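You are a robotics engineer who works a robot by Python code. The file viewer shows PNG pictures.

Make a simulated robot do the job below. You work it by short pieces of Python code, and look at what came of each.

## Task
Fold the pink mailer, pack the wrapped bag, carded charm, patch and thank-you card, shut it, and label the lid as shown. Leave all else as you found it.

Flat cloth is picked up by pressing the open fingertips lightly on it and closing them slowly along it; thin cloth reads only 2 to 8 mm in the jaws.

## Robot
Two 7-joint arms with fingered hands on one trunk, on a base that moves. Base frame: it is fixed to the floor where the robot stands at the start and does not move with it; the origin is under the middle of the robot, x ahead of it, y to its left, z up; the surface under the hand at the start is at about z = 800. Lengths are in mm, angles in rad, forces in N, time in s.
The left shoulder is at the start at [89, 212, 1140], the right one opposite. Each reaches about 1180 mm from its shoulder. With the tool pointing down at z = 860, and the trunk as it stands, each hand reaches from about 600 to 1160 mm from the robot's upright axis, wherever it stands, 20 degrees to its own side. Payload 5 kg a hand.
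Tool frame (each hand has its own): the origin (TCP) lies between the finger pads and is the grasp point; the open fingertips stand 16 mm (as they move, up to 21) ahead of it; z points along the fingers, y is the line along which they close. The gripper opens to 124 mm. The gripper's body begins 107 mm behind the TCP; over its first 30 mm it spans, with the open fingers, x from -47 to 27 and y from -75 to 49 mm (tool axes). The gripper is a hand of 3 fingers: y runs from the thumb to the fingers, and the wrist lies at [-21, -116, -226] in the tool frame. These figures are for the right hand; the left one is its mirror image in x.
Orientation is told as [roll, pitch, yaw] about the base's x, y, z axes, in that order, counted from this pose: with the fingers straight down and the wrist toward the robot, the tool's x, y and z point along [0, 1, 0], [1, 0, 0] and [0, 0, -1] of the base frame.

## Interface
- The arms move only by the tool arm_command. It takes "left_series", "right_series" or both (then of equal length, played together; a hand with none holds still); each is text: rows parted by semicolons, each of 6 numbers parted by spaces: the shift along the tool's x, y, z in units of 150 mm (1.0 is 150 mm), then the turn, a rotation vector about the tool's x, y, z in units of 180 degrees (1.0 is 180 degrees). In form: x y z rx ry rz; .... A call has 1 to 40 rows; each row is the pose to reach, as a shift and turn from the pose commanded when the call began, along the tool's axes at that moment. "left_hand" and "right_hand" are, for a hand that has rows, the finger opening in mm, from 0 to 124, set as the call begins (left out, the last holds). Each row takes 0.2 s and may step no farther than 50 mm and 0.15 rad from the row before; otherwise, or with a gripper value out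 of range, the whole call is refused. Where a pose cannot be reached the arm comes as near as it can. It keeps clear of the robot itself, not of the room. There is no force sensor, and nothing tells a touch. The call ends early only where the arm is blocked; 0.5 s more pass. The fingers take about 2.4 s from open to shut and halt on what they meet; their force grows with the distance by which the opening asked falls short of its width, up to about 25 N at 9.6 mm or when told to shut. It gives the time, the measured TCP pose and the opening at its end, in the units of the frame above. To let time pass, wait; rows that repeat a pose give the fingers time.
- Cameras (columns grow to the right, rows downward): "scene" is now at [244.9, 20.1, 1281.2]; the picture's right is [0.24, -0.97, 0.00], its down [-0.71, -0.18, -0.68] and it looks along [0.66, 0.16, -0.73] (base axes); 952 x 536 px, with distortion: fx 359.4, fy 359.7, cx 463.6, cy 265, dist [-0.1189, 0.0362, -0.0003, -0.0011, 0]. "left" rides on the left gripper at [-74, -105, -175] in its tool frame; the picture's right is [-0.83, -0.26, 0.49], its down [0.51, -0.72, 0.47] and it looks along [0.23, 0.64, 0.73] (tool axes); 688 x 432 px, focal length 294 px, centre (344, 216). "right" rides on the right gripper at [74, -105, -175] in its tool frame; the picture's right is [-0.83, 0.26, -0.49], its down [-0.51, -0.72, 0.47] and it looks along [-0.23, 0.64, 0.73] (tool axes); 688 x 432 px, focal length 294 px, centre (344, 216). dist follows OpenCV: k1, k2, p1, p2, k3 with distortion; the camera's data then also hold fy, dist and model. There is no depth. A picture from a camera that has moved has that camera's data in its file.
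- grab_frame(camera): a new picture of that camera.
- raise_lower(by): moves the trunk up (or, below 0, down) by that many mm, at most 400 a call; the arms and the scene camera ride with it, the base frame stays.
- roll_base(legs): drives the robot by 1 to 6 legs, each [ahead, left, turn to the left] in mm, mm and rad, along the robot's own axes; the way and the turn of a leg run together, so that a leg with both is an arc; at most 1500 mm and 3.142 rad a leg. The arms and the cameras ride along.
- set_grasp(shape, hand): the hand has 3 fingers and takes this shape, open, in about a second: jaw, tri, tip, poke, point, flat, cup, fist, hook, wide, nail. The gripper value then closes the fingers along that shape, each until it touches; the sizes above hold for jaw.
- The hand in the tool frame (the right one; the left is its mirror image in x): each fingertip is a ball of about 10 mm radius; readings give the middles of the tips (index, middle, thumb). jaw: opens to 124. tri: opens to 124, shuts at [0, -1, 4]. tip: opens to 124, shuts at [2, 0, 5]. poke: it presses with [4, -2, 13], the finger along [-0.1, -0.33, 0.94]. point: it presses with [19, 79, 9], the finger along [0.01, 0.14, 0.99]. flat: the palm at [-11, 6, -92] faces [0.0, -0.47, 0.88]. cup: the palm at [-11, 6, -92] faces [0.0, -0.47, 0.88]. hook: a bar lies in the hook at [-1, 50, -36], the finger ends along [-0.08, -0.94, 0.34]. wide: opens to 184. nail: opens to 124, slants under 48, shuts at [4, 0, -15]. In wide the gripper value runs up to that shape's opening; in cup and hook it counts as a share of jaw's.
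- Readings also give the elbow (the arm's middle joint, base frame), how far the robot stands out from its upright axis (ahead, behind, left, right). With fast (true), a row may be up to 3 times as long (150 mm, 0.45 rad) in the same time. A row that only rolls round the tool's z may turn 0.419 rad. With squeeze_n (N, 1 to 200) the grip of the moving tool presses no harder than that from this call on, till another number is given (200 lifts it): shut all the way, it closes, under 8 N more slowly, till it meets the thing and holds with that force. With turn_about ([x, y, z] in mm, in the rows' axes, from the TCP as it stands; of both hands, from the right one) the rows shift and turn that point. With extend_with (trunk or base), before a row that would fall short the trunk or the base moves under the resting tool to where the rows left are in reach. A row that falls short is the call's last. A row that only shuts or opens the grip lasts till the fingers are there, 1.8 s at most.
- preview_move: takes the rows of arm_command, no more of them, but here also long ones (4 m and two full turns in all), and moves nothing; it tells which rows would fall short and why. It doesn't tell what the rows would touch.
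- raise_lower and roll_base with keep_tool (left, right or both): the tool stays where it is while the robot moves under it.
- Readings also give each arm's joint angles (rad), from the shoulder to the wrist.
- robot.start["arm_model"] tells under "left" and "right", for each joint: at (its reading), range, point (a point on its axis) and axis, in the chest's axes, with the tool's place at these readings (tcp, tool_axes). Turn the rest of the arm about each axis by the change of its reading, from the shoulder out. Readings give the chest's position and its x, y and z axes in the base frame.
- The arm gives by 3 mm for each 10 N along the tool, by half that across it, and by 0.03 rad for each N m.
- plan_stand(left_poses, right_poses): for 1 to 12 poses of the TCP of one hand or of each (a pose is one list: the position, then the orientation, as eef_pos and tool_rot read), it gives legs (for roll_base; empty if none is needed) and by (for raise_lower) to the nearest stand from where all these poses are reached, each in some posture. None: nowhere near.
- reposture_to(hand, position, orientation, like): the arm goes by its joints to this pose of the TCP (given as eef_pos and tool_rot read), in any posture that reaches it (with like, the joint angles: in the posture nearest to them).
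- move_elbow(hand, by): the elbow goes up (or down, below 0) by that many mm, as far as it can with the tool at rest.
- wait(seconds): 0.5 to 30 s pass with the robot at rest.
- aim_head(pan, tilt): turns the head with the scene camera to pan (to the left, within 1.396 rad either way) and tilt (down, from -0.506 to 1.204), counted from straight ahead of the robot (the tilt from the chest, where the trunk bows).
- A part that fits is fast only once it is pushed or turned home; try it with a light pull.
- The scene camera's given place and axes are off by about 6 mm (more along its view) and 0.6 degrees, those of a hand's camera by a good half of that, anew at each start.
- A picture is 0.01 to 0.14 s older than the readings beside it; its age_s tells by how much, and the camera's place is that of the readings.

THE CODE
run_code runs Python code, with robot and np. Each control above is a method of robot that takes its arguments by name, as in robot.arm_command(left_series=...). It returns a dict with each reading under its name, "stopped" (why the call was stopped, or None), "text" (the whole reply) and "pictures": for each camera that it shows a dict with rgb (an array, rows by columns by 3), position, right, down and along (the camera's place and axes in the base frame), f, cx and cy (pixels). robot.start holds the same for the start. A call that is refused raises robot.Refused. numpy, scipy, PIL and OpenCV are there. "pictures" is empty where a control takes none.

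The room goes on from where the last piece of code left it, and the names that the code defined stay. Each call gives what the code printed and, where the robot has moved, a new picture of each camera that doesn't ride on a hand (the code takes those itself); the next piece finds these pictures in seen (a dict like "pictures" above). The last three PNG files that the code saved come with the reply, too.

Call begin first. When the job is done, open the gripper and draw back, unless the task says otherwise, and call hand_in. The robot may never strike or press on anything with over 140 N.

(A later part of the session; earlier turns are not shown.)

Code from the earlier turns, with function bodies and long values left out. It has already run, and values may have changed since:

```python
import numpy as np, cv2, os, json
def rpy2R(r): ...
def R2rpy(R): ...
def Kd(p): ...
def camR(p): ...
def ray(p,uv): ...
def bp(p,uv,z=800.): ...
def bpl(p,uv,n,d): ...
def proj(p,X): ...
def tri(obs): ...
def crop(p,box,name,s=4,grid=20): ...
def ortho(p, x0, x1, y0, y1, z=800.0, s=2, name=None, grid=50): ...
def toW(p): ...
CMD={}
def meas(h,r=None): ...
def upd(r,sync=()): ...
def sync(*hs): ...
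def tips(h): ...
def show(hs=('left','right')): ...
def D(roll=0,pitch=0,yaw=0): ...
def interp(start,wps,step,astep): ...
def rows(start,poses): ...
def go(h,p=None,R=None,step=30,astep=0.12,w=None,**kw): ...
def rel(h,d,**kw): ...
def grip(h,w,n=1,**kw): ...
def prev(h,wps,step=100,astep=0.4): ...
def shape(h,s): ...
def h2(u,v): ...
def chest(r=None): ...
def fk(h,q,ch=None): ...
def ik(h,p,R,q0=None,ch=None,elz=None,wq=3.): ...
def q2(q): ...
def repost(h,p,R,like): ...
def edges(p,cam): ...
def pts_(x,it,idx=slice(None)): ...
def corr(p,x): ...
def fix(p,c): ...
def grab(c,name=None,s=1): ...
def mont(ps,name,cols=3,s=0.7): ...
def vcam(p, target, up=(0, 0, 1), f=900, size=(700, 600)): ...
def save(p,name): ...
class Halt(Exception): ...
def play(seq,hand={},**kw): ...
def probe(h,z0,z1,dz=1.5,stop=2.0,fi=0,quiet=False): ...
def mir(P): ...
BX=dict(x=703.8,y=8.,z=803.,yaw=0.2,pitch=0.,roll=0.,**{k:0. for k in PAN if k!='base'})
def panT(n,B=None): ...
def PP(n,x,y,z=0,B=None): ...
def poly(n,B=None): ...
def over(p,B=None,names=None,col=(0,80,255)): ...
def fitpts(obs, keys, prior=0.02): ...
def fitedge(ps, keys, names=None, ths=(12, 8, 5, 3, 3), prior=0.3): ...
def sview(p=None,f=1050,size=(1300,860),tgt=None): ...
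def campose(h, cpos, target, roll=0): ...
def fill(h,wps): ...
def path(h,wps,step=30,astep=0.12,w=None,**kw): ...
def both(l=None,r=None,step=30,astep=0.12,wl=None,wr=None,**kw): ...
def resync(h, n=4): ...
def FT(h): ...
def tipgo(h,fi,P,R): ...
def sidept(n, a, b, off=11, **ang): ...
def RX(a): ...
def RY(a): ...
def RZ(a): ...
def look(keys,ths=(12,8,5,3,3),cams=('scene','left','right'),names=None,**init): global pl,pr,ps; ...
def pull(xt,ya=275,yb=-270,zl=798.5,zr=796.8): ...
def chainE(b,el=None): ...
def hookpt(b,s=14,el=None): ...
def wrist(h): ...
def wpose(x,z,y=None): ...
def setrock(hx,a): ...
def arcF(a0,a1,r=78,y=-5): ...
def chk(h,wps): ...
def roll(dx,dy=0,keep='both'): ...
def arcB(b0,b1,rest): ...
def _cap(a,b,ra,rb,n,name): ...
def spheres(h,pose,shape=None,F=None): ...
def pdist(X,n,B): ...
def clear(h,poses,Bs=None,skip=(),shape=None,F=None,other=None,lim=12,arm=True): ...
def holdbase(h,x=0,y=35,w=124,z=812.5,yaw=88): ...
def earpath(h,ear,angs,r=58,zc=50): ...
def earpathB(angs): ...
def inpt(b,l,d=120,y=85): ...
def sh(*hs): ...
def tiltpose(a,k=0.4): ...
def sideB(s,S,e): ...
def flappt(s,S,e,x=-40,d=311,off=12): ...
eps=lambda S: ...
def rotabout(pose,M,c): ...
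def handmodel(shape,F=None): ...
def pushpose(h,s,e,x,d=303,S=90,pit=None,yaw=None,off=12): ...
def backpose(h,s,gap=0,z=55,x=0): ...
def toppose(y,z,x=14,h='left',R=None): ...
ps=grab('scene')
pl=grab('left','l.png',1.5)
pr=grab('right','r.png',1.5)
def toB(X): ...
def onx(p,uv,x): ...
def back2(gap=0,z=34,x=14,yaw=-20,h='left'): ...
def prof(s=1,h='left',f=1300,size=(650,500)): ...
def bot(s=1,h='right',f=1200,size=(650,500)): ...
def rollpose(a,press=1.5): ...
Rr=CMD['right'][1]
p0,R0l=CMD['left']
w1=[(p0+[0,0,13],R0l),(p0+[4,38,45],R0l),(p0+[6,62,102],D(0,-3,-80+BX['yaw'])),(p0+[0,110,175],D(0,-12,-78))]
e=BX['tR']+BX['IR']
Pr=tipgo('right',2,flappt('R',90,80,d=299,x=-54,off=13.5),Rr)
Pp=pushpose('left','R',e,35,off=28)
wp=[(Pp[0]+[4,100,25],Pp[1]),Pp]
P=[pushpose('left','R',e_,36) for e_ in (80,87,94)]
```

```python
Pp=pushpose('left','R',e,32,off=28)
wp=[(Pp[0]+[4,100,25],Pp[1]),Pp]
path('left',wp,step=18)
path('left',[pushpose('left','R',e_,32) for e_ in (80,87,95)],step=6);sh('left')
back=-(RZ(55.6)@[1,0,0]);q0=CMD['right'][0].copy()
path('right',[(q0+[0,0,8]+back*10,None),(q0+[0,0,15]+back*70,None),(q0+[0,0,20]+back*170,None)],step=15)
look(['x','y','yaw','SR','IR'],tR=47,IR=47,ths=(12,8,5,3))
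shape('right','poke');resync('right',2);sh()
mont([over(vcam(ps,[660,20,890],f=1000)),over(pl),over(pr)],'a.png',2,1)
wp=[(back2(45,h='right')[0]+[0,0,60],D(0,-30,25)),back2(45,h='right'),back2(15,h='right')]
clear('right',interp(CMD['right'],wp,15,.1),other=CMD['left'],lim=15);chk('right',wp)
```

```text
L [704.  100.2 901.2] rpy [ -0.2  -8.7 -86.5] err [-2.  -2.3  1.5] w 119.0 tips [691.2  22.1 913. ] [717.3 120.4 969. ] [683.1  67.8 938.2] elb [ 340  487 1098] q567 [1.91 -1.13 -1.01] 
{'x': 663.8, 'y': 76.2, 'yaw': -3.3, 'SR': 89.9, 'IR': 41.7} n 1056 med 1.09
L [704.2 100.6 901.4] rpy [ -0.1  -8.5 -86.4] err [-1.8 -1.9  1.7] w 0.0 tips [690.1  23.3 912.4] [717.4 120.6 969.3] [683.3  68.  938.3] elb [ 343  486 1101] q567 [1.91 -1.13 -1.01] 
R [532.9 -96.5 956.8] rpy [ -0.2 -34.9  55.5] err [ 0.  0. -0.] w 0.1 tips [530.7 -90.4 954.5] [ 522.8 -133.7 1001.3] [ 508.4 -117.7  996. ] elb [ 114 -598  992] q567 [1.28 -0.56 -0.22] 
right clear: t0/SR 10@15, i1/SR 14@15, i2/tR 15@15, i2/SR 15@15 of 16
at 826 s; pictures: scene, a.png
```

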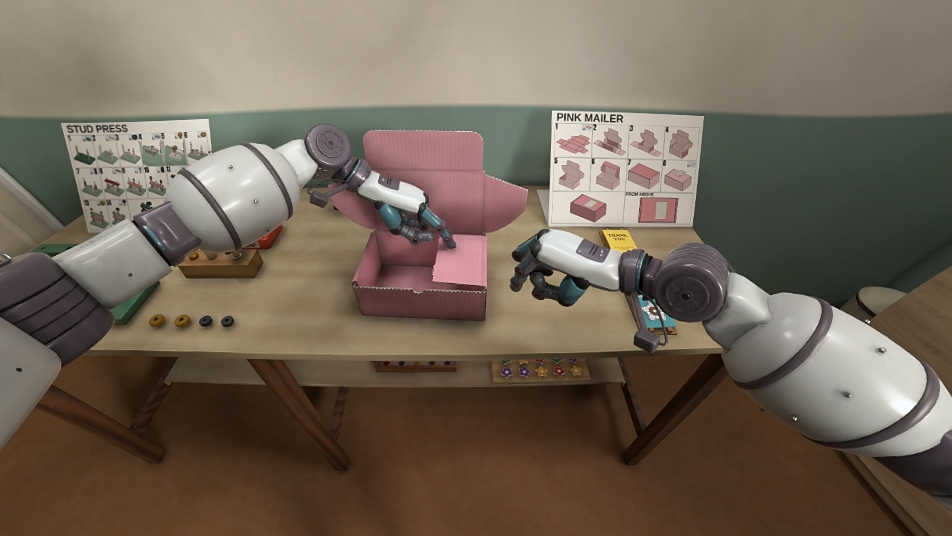

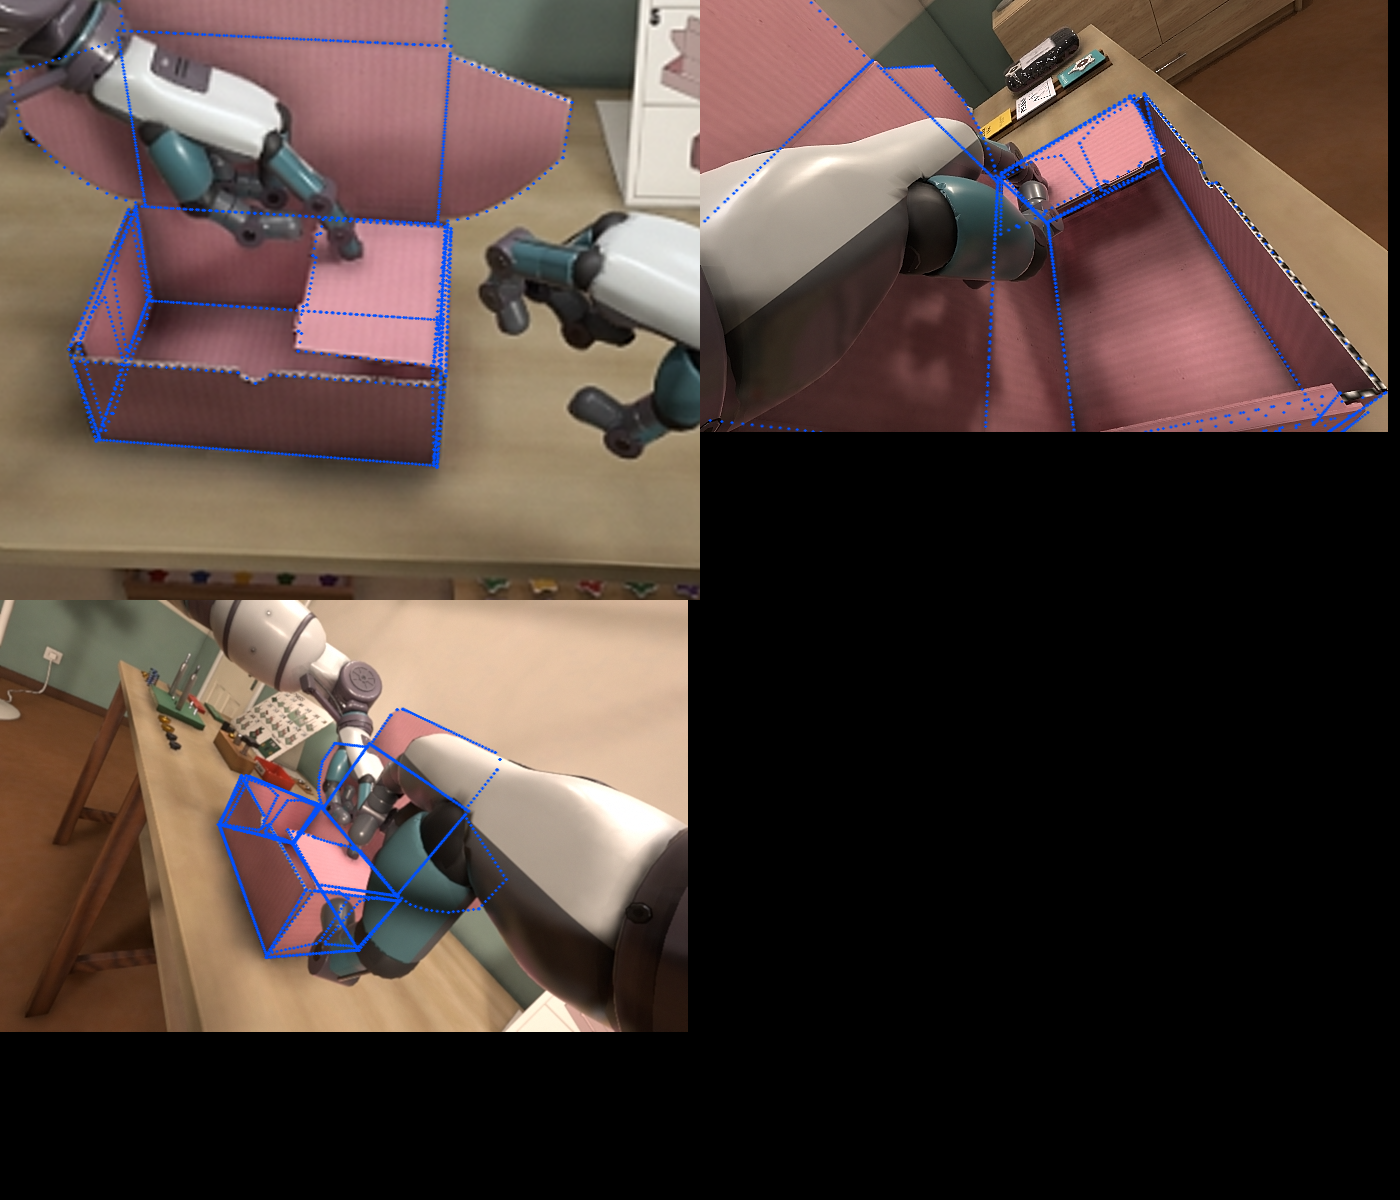

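```python
q=None
for p_,R_ in interp(CMD['right'],wp,40,.3):
    q,e_,pts=ik('right',p_,R_,q);print(q2(q),round(e_,1),pts[3])
```

```text
[0.85 0.88 -0.53 2.17 1.03 -0.64 -0.03] 0.0 [ 118.  -570.5  954.1]
[0.83 0.78 -0.49 2.13 0.82 -0.72 0.11] 0.0 [ 124.9 -537.3  919.7]
[0.83 0.68 -0.46 2.09 0.63 -0.81 0.21] 0.0 [ 134.5 -500.6  890.5]
[0.83 0.58 -0.45 2.04 0.46 -0.88 0.29] 0.0 [ 146.6 -462.   867.2]
[0.78 0.52 -0.43 2.02 0.33 -0.88 0.33] 0.0 [ 128.8 -439.1  845.3]
[0.72 0.46 -0.42 2.00 0.20 -0.87 0.37] 0.0 [ 110.7 -413.7  825.3]
[0.74 0.41 -0.45 1.99 0.15 -0.90 0.38] 0.0 [ 119.2 -388.6  816.8]
at 826 s; pictures: none, as the robot has not moved
```

```python
path('right',wp[:1],step=25);upd(robot.move_elbow(hand='right',by=70));resync('right',2)
path('right',wp[1:],step=15);sh('right')
look(['x','y','yaw','SR','IR'],ths=(8,5,3))
path('right',[back2(3.5,h='right')],step=5)
ims=[prof(-1,'right'),bot(-1,'left',f=700)]
for es in ([100,106,112,118],[124,130,136,142]):
    P=[pushpose('left','R',e_,np.interp(e_,[94,140],[32,14]),off=13) for e_ in es]
    path('left',P,step=6);sh();ims+=[prof(-1,'right'),bot(-1,'left',f=700)]
mont(ims,'m.png',2,1)
```

```text
R [664.9 -82.9 839.5] rpy [ -0.2 -30.1  16.8] err [-0.6  1.1  1.2] w 0.1 tips [666.5 -77.4 836.5] [ 637.4 -104.5  886.9] [635.8 -83.1 881.2] elb [ 160 -466  875] q567 [0.09 -0.87 0.70] 
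{'x': 664.4, 'y': 76.6, 'yaw': -3.7, 'SR': 89.8, 'IR': 41.6} n 880 med 0.78
L [697.8  98.6 872.1] rpy [ -0.2  -8.8 -88.4] err [-1.8 -1.9  1.1] w 119.1 tips [681.3  20.7 883.9] [711.7 118.6 939.8] [675.7  67.  909.2] elb [ 338  481 1086] q567 [1.93 -1.12 -1.07] 
R [664.1 -71.  839.4] rpy [ -0.2 -30.   16.4] err [-1.9  1.2  1.1] w 0.1 tips [665.7 -65.5 836.4] [636.6 -92.4 886.9] [635.1 -71.  881.1] elb [ 161 -454  873] q567 [0.06 -0.89 0.70] 
L [689.3  86.2 845.9] rpy [ -0.1 -10.1 -88.5] err [-1.  -0.3  4.3] w 119.1 tips [672.6   9.3 860. ] [703.  107.6 913.2] [667.1  55.5 883.6] elb [ 335  477 1072] q567 [1.91 -1.08 -1.09] 
R [663.9 -71.1 840. ] rpy [ -0.2 -30.1  16.3] err [-2.1  1.   1.7] w 0.1 tips [665.5 -65.6 837. ] [636.2 -92.5 887.4] [634.7 -71.1 881.7] elb [ 161 -454  873] q567 [0.06 -0.89 0.70]
at 836 s; pictures: scene, m.png
```

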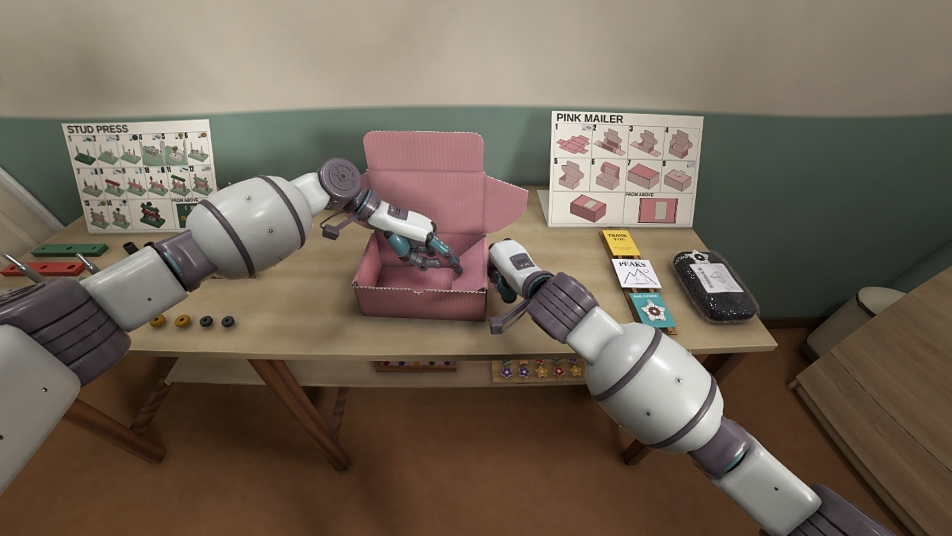

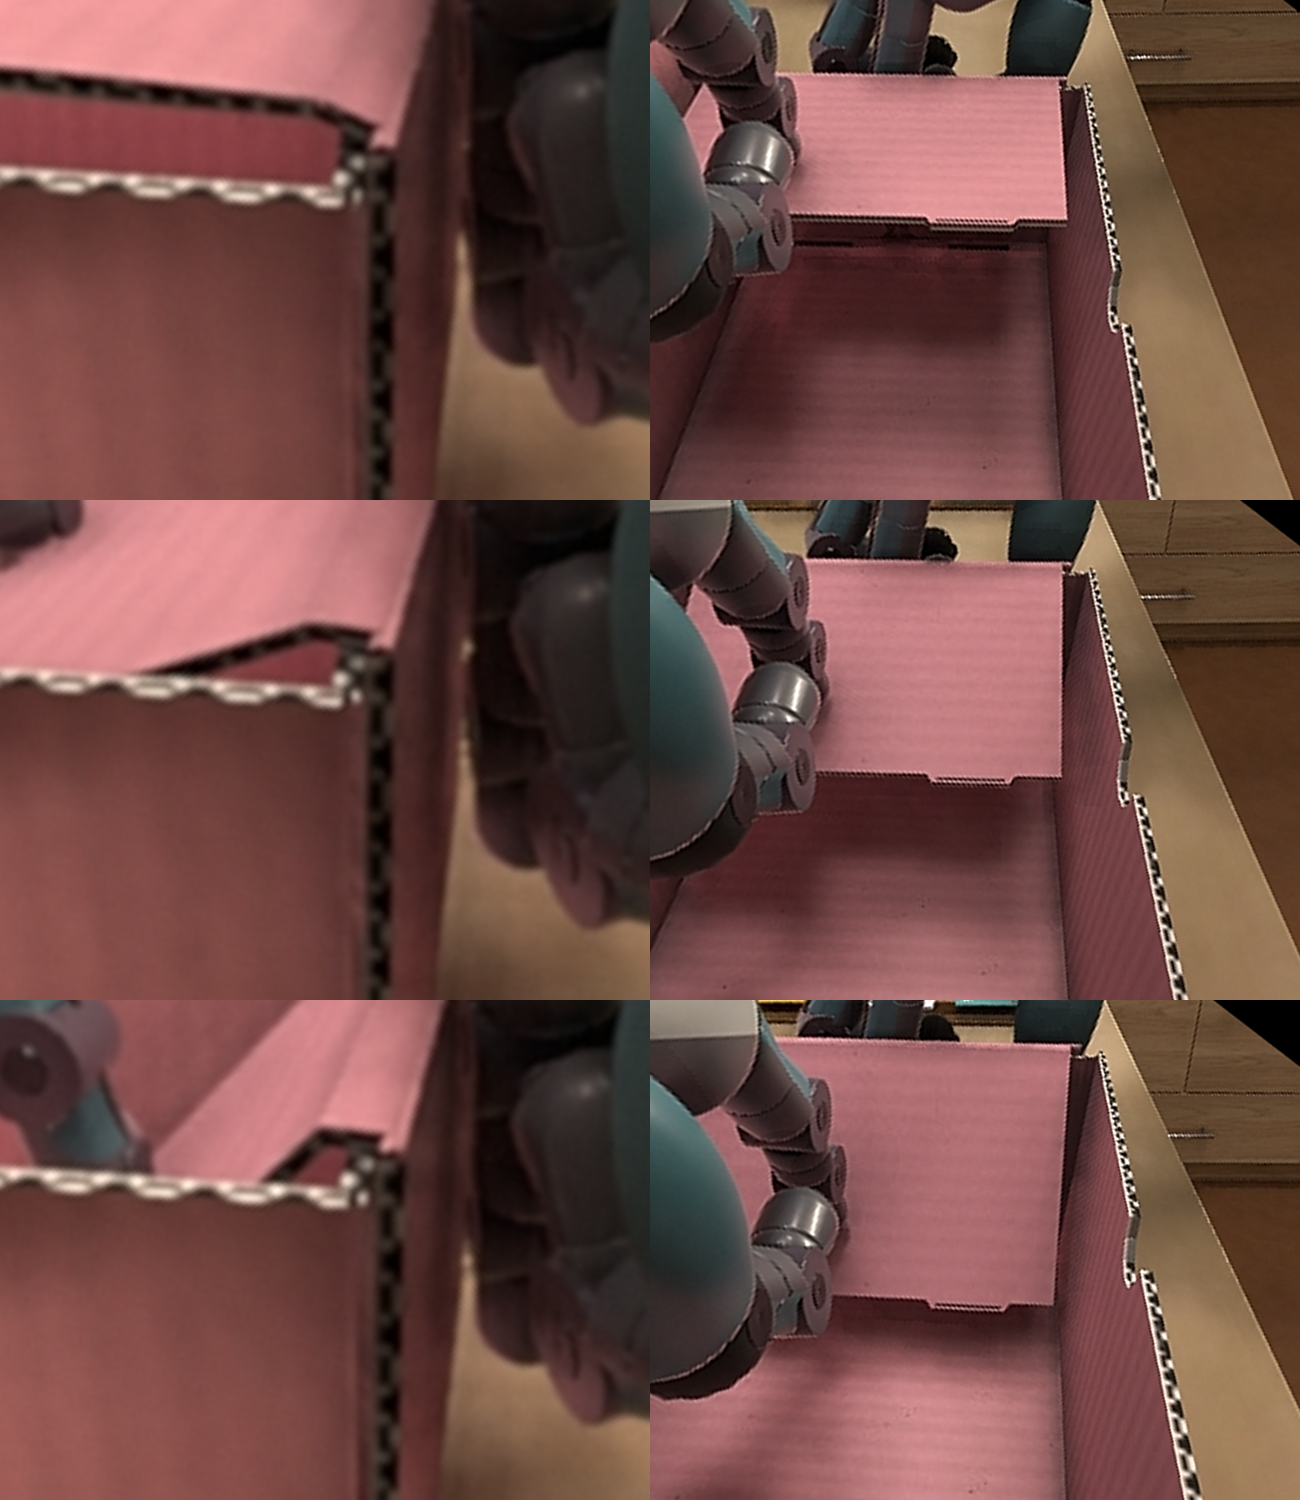

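```python
rel('right',[0,2,0])
ims=[]
for es in ([148,154],[159,164],[168,171]):
    P=[pushpose('left','R',e_,14,off=13) for e_ in es]
    path('left',P,step=5);sh();print(toB(tips('left')[0]));ims+=[prof(-1,'right'),bot(-1,'left',f=1100)]
mont(ims,'m.png',2,1)
```

```text
L [688.8  75.  830.2] rpy [ -0.1 -10.7 -88.8] err [-0.8 -0.4  0.5] w 119.1 tips [673.1   0.1 843. ] [702.6  97.1 897.3] [666.5  44.8 868.2] elb [ 334  470 1062] q567 [1.92 -1.06 -1.11] 
R [663.6 -69.8 839.1] rpy [  0.1 -30.   16.1] err [-2.3  0.4  0.8] w 0.1 tips [665.  -65.3 836.2] [636.1 -91.3 886.5] [634.6 -69.9 880.9] elb [ 159 -453  873] q567 [0.06 -0.89 0.70] 
[ 13.6 -75.8  40.7]
L [686.7  63.2 823.3] rpy [ -0.3 -11.2 -88.8] err [-2.2 -1.4  1.6] w 0.0 tips [669.5 -12.8 838. ] [700.9  85.8 890.2] [664.5  33.3 861.7] elb [ 338  465 1058] q567 [1.92 -1.04 -1.11] 
R [663.4 -70.  839.1] rpy [  0.1 -30.1  16.3] err [-2.6  0.1  0.8] w 0.1 tips [664.7 -65.5 836.2] [635.8 -91.7 886.4] [634.3 -70.3 880.8] elb [ 161 -456  868] q567 [0.06 -0.89 0.70] 
[ 10.8 -88.9  35.7]
L [687.3  56.8 821.5] rpy [ -0.2 -11.7 -88.9] err [-1.1  0.4  4.2] w 118.9 tips [670.6 -17.5 837.5] [701.3  80.1 888.2] [665.   27.3 860.1] elb [ 340  461 1054] q567 [1.92 -1.04 -1.11] 
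R [663.9 -70.2 840. ] rpy [  0.2 -30.1  16.1] err [-2.  -0.   1.7] w 0.1 tips [665.3 -65.7 837.1] [636.3 -91.9 887.3] [634.8 -70.5 881.7] elb [ 161 -456  868] q567 [0.06 -0.89 0.70] 
[ 12.2 -93.5  35.2]
at 840 s; pictures: scene, m.png
```

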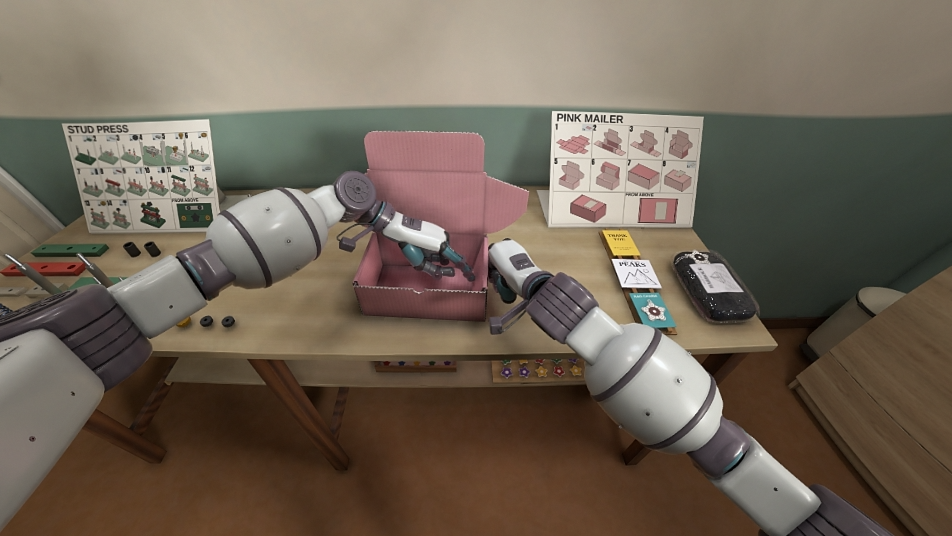

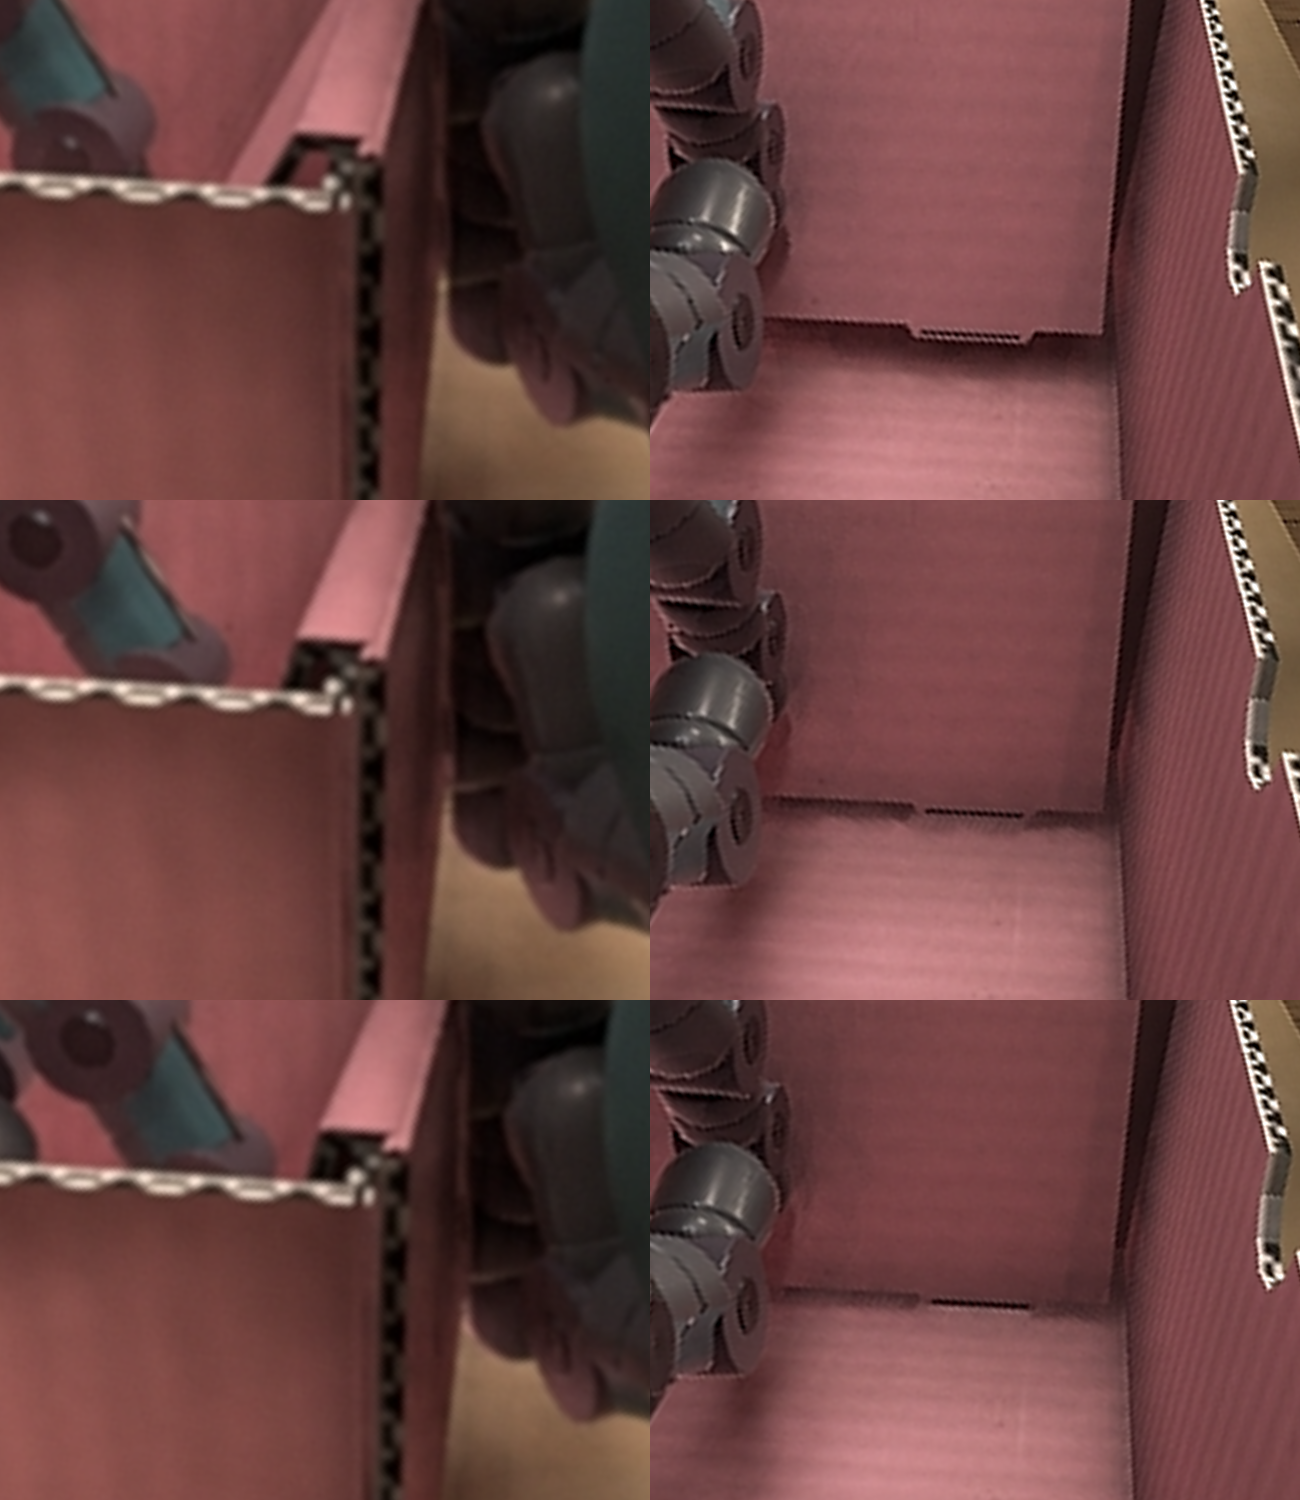

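```python
ims=[];p0=CMD['left'][0].copy()
for k in (1,2,3):
    go('left',p0+[0,-4.5*k,-0.5*k],step=5);sh();print(toB(tips('left')[0]),FT('left')[0]);ims+=[prof(-1,'right'),bot(-1,'left',f=1100)]
mont(ims,'m.png',2,1)
```

```text
L [687.4  54.6 822.8] rpy [ -0.2 -12.1 -89.1] err [-1.   2.7  6. ] w 118.9 tips [669.4 -19.2 837.7] [701.5  78.2 889.3] [665.   25.4 861.6] elb [ 342  460 1054] q567 [1.92 -1.04 -1.12] 
R [663.7 -69.8 840.2] rpy [  0.4 -30.1  16.2] err [-2.2  0.3  1.9] w 0.1 tips [665.  -65.3 837.3] [636.3 -91.7 887.5] [634.7 -70.3 881.9] elb [ 161 -452  875] q567 [0.06 -0.88 0.71] 
[ 11.1 -95.3  35.4] [-19.2  75.    0.9]
L [686.6  50.4 823.1] rpy [ -0.2 -12.4 -88.9] err [-1.8  2.9  6.8] w 118.9 tips [669.7 -22.6 838.5] [700.5  74.4 889.5] [664.2  21.3 862. ] elb [ 340  457 1053] q567 [1.92 -1.04 -1.12] 
R [664.5 -71.4 839.6] rpy [  0.7 -30.3  15.9] err [-1.5 -1.3  1.3] w 0.1 tips [665.3 -65.2 837.4] [636.9 -93.5 886.7] [635.4 -72.  881.3] elb [ 158 -455  870] q567 [0.07 -0.88 0.71] 
[ 11.6 -98.6  36.2] [-18.3  74.2   0.6]
L [687.   46.3 822.4] rpy [ -0.2 -12.5 -89. ] err [-1.4  3.4  6.6] w 118.9 tips [669.5 -26.9 837.3] [701.   70.5 888.8] [664.6  17.4 861.4] elb [ 342  455 1054] q567 [1.92 -1.04 -1.12] 
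R [664.7 -73.  839.5] rpy [  0.9 -30.3  15.9] err [-1.2 -2.8  1.2] w 0.1 tips [665.5 -66.8 837.3] [637.2 -95.3 886.6] [634.  -74.2 880.6] elb [ 156 -458  872] q567 [0.07 -0.87 0.71] 
[  11.7 -102.9   35. ] [-18.7  74.4   1.3]
at 842 s; pictures: scene, m.png
```

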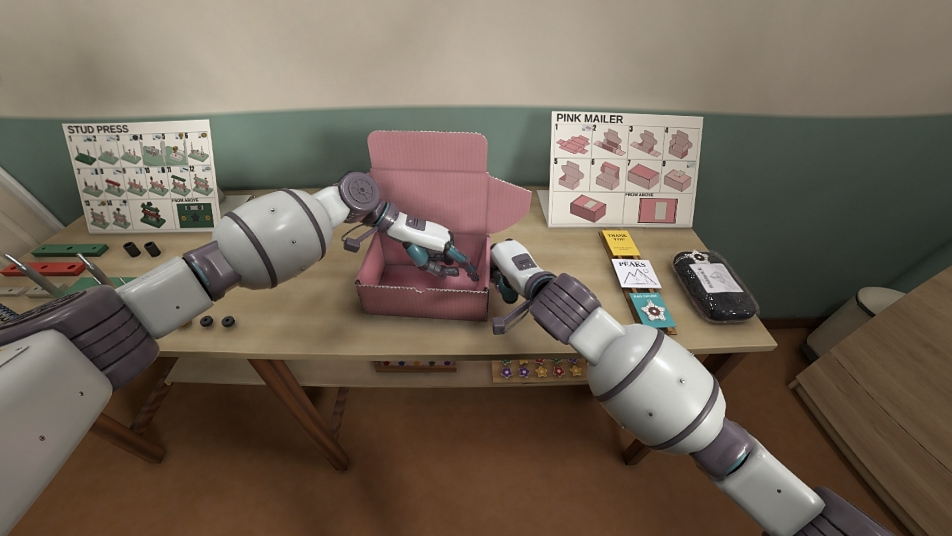

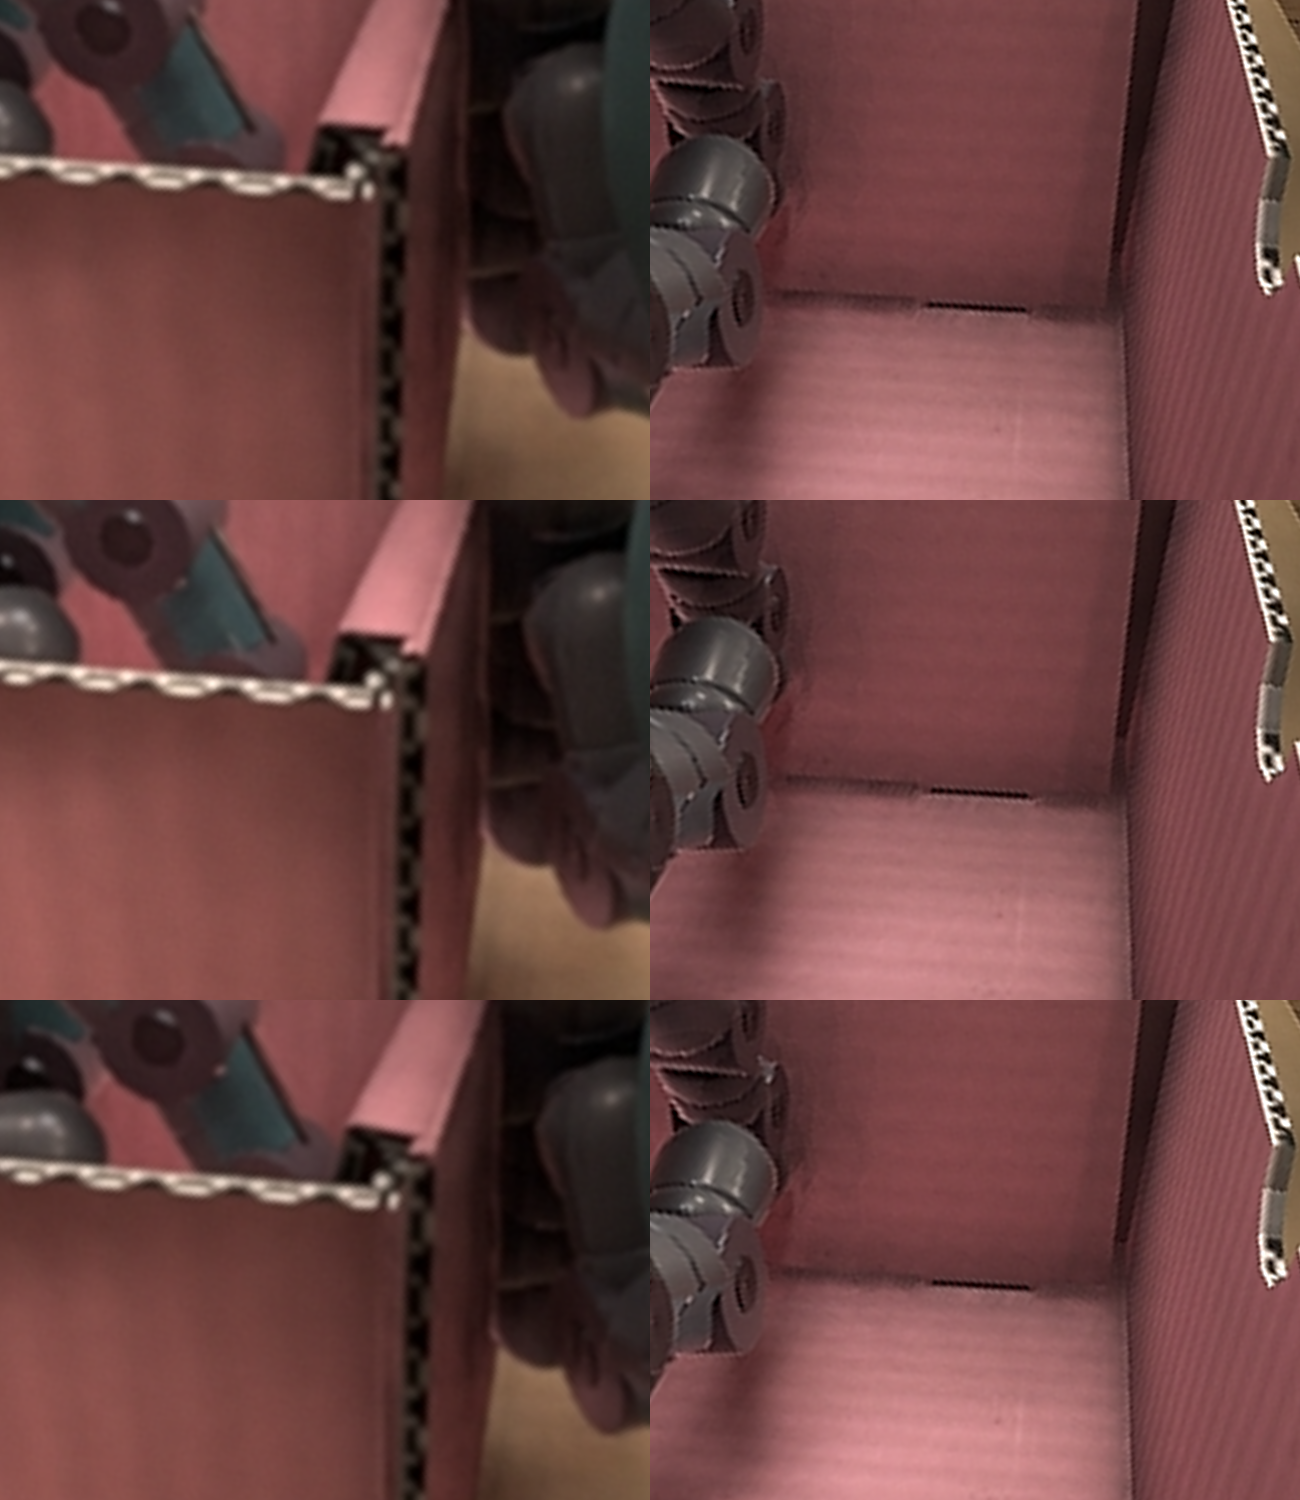

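```python
ims=[];p0=CMD['left'][0].copy()
for d in ([0,0,6],[0,-3,10],[0,-7,12]):
    go('left',p0+d,step=4);sh();print(toB(tips('left')[0]),FT('left')[0]);ims+=[prof(-1,'right'),bot(-1,'left',f=1100)]
mont(ims,'m.png',2,1)
```

```text
L [687.9  45.1 823.2] rpy [ -0.2 -11.6 -88.6] err [-0.5  2.2  1.4] w 118.9 tips [672.6 -32.  838.2] [701.8  68.2 889.9] [665.8  15.4 861.7] elb [ 346  457 1057] q567 [1.91 -1.03 -1.09] 
R [664.6 -72.3 840.8] rpy [  1.1 -30.4  15.9] err [-1.3 -2.2  2.5] w 0.1 tips [665.1 -67.1 838.8] [637.1 -94.8 887.8] [634.9 -74.  882.3] elb [ 156 -458  872] q567 [0.07 -0.87 0.71] 
[  15.2 -107.8   35.9] [-17.2  78.1   0.7]
L [688.4  41.8 825.7] rpy [ -0.2 -11.1 -88.8] err [-0.   1.9 -0.1] w 0.0 tips [670.5 -34.7 841.7] [702.3  64.3 892.6] [666.1  11.8 864. ] elb [ 347  454 1060] q567 [1.90 -1.03 -1.08] 
R [665.3 -72.5 841.9] rpy [  0.7 -30.4  16. ] err [-0.7 -2.4  3.6] w 0.1 tips [667.1 -68.1 838.8] [637.6 -94.7 888.9] [635.5 -73.9 883.4] elb [ 159 -455  868] q567 [0.07 -0.88 0.71] 
[  13.2 -110.7   39.4] [-19.5  77.8  -1. ]
L [686.4  37.6 827.4] rpy [ -0.2 -11.  -88.8] err [-2.   1.7 -0.4] w 0.0 tips [669.3 -39.1 842.1] [700.3  60.  894.4] [664.1   7.6 865.6] elb [ 348  454 1060] q567 [1.90 -1.03 -1.07] 
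R [665.2 -72.4 841.7] rpy [  0.7 -30.4  16. ] err [-0.7 -2.2  3.4] w 0.1 tips [667.  -68.  838.6] [637.6 -94.6 888.7] [635.4 -73.8 883.2] elb [ 159 -455  868] q567 [0.07 -0.88 0.71] 
[  12.3 -115.1   39.8] [-18.7  77.7   0.2]
at 845 s; pictures: scene, m.png
```

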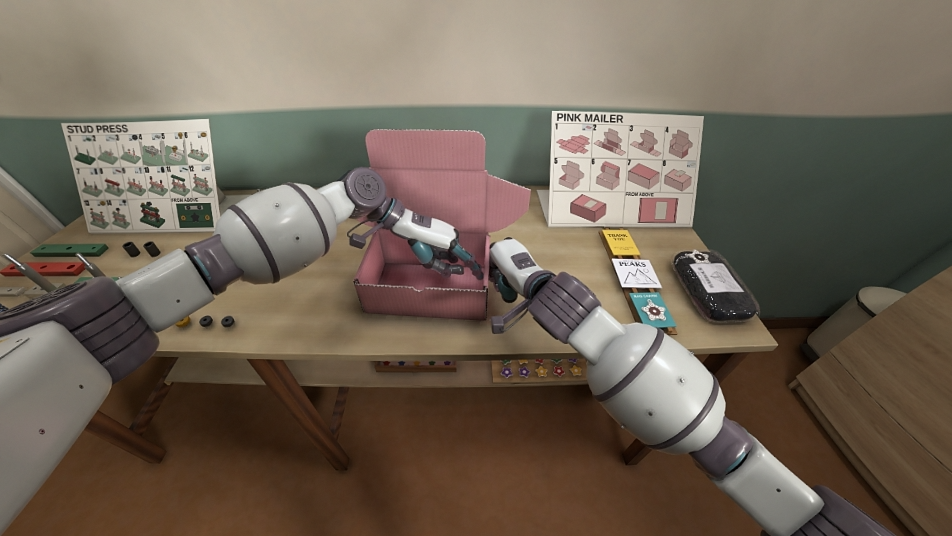

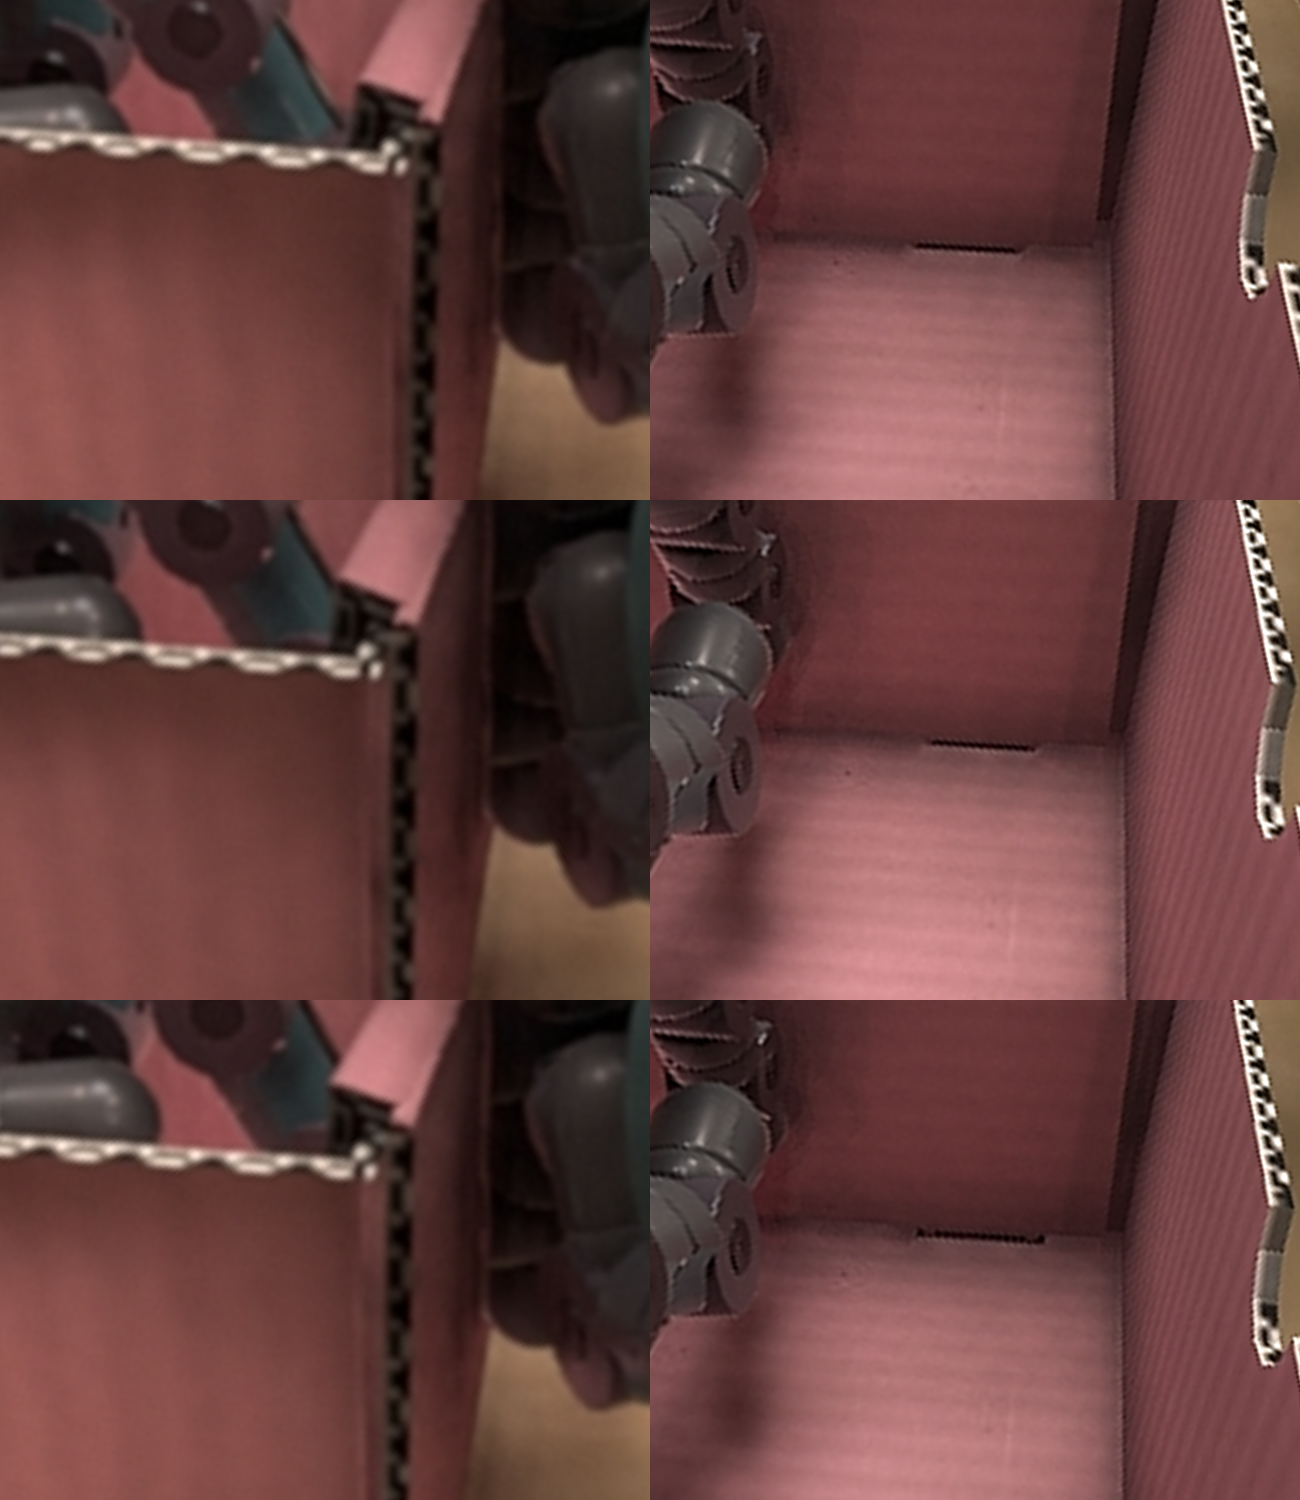

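```python
ims=[];p0=CMD['left'][0].copy()
path('left',[(p0+[0,-2.5,-2],None),(p0+[0,-3,-10],None)],step=3);sh();ims+=[prof(-1,'right'),bot(-1,'left',f=1100)]
go('left',p0+[0,10,-4],step=4);sh();ims+=[prof(-1,'right'),bot(-1,'left',f=1100)]
go('left',p0+[0,25,0],step=5);sh();ims+=[prof(-1,'right'),bot(-1,'left',f=1100)]
mont(ims,'m.png',2,1)
```

```text
L [686.4  37.8 821.7] rpy [ -0.1 -12.2 -89. ] err [-2.   4.9  3.9] w 118.9 tips [670.2 -38.4 838.4] [700.3  61.6 888.2] [663.9   8.7 860.5] elb [ 342  454 1055] q567 [1.91 -1.02 -1.10] 
R [665.5 -72.1 839.7] rpy [  0.9 -30.4  15.8] err [-0.4 -1.9  1.4] w 0.1 tips [667.4 -67.6 836.6] [637.8 -94.3 886.7] [635.8 -73.5 881.2] elb [ 158 -453  871] q567 [0.07 -0.87 0.71] 
L [685.3  44.5 823.9] rpy [ -0.2 -11.3 -88.8] err [-3.1 -1.5  0.1] w 0.4 tips [668.6 -36.4 842.4] [699.2  67.2 890.7] [663.1  14.6 862.3] elb [ 344  458 1059] q567 [1.90 -1.03 -1.09] 
R [666.  -70.5 841.7] rpy [  0.6 -30.3  16.2] err [ 0.1 -0.4  3.4] w 0.1 tips [666.7 -65.4 838.5] [638.5 -92.7 888.8] [635.7 -71.8 881.9] elb [ 161 -453  869] q567 [0.06 -0.89 0.71] 
L [686.7  60.8 830.5] rpy [ -0.2 -11.4 -88.8] err [-1.7 -0.1  2.7] w 118.8 tips [669.3 -14.8 846.2] [700.6  83.7 897.3] [664.4  31.  868.9] elb [ 339  469 1065] q567 [1.92 -1.04 -1.10] 
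R [664.6 -69.8 839. ] rpy [  0.  -30.   16.3] err [-1.4  0.4  0.7] w 0.1 tips [665.3 -64.7 835.7] [637.1 -91.4 886.4] [635.  -69.9 880.3] elb [ 159 -451  868] q567 [0.06 -0.89 0.70]
at 849 s; pictures: scene, m.png
```

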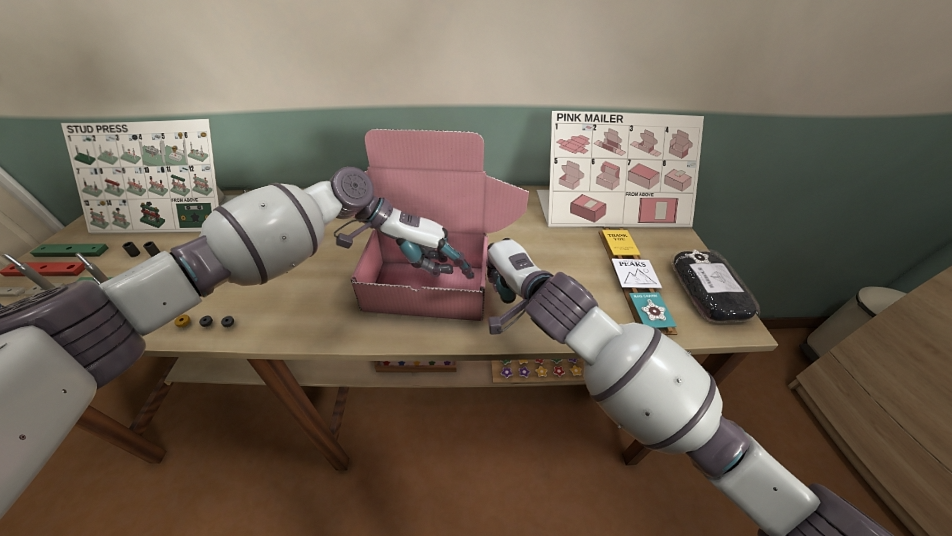

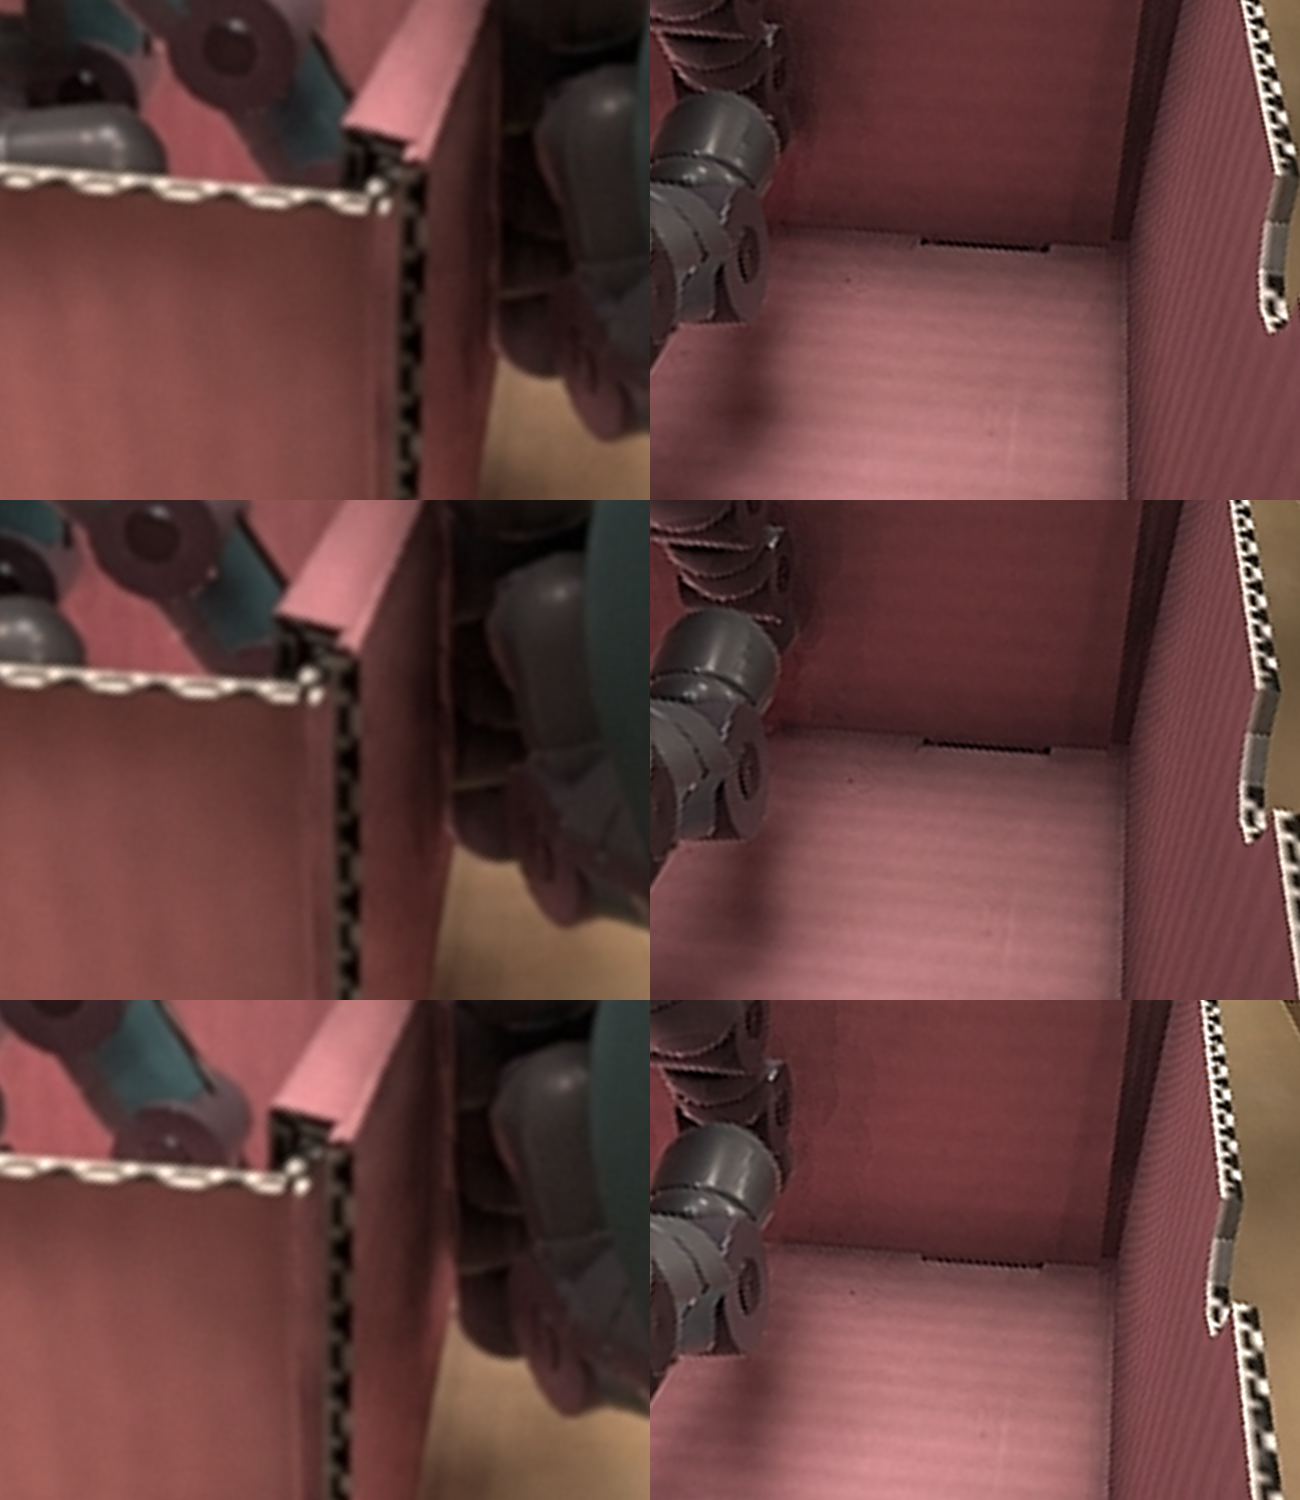

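```python
both(l=[(CMD['left'][0]+[-5,22,45],None)],r=[(CMD['right'][0]+[0,-30,5],None)],step=10)
both(l=[(CMD['left'][0]+[-25,20,100],None)],r=[(CMD['right'][0]+[-10,-40,110],None)],step=20);sh()
resync('left',3);resync('right',3)
look(['x','y','yaw','F','B','lid','T'],tR=78,IR=102,SR=89.5,eFR=90,eBR=90,y=79)
save(over(sview(ps)),'s.png');mont([pl,pr],'m.png',2,1)
```

```text
L [657.  102.8 975.6] rpy [ -0.2 -11.4 -88.8] err [-1.4 -0.1  2.8] w 118.8 tips [639.6  27.1 991.3] [ 670.9  125.6 1042.4] [ 634.7   73.  1014. ] elb [ 319  523 1125] q567 [1.97 -1.15 -0.94] 
R [ 655.5 -138.9  954.9] rpy [  0.  -30.   16.3] err [-0.5  1.3  1.6] w 0.1 tips [ 656.2 -133.8  951.6] [ 628.  -160.5 1002.3] [ 625.9 -139.   996.2] elb [ 179 -523  937] q567 [0.31 -1.00 0.68] 
{'x': 670.0, 'y': 78.5, 'yaw': -5.7, 'F': 84.9, 'B': 86.3, 'lid': 1.4, 'T': 5.1} n 1071 med 0.77
at 854 s; pictures: scene, s.png, m.png
```

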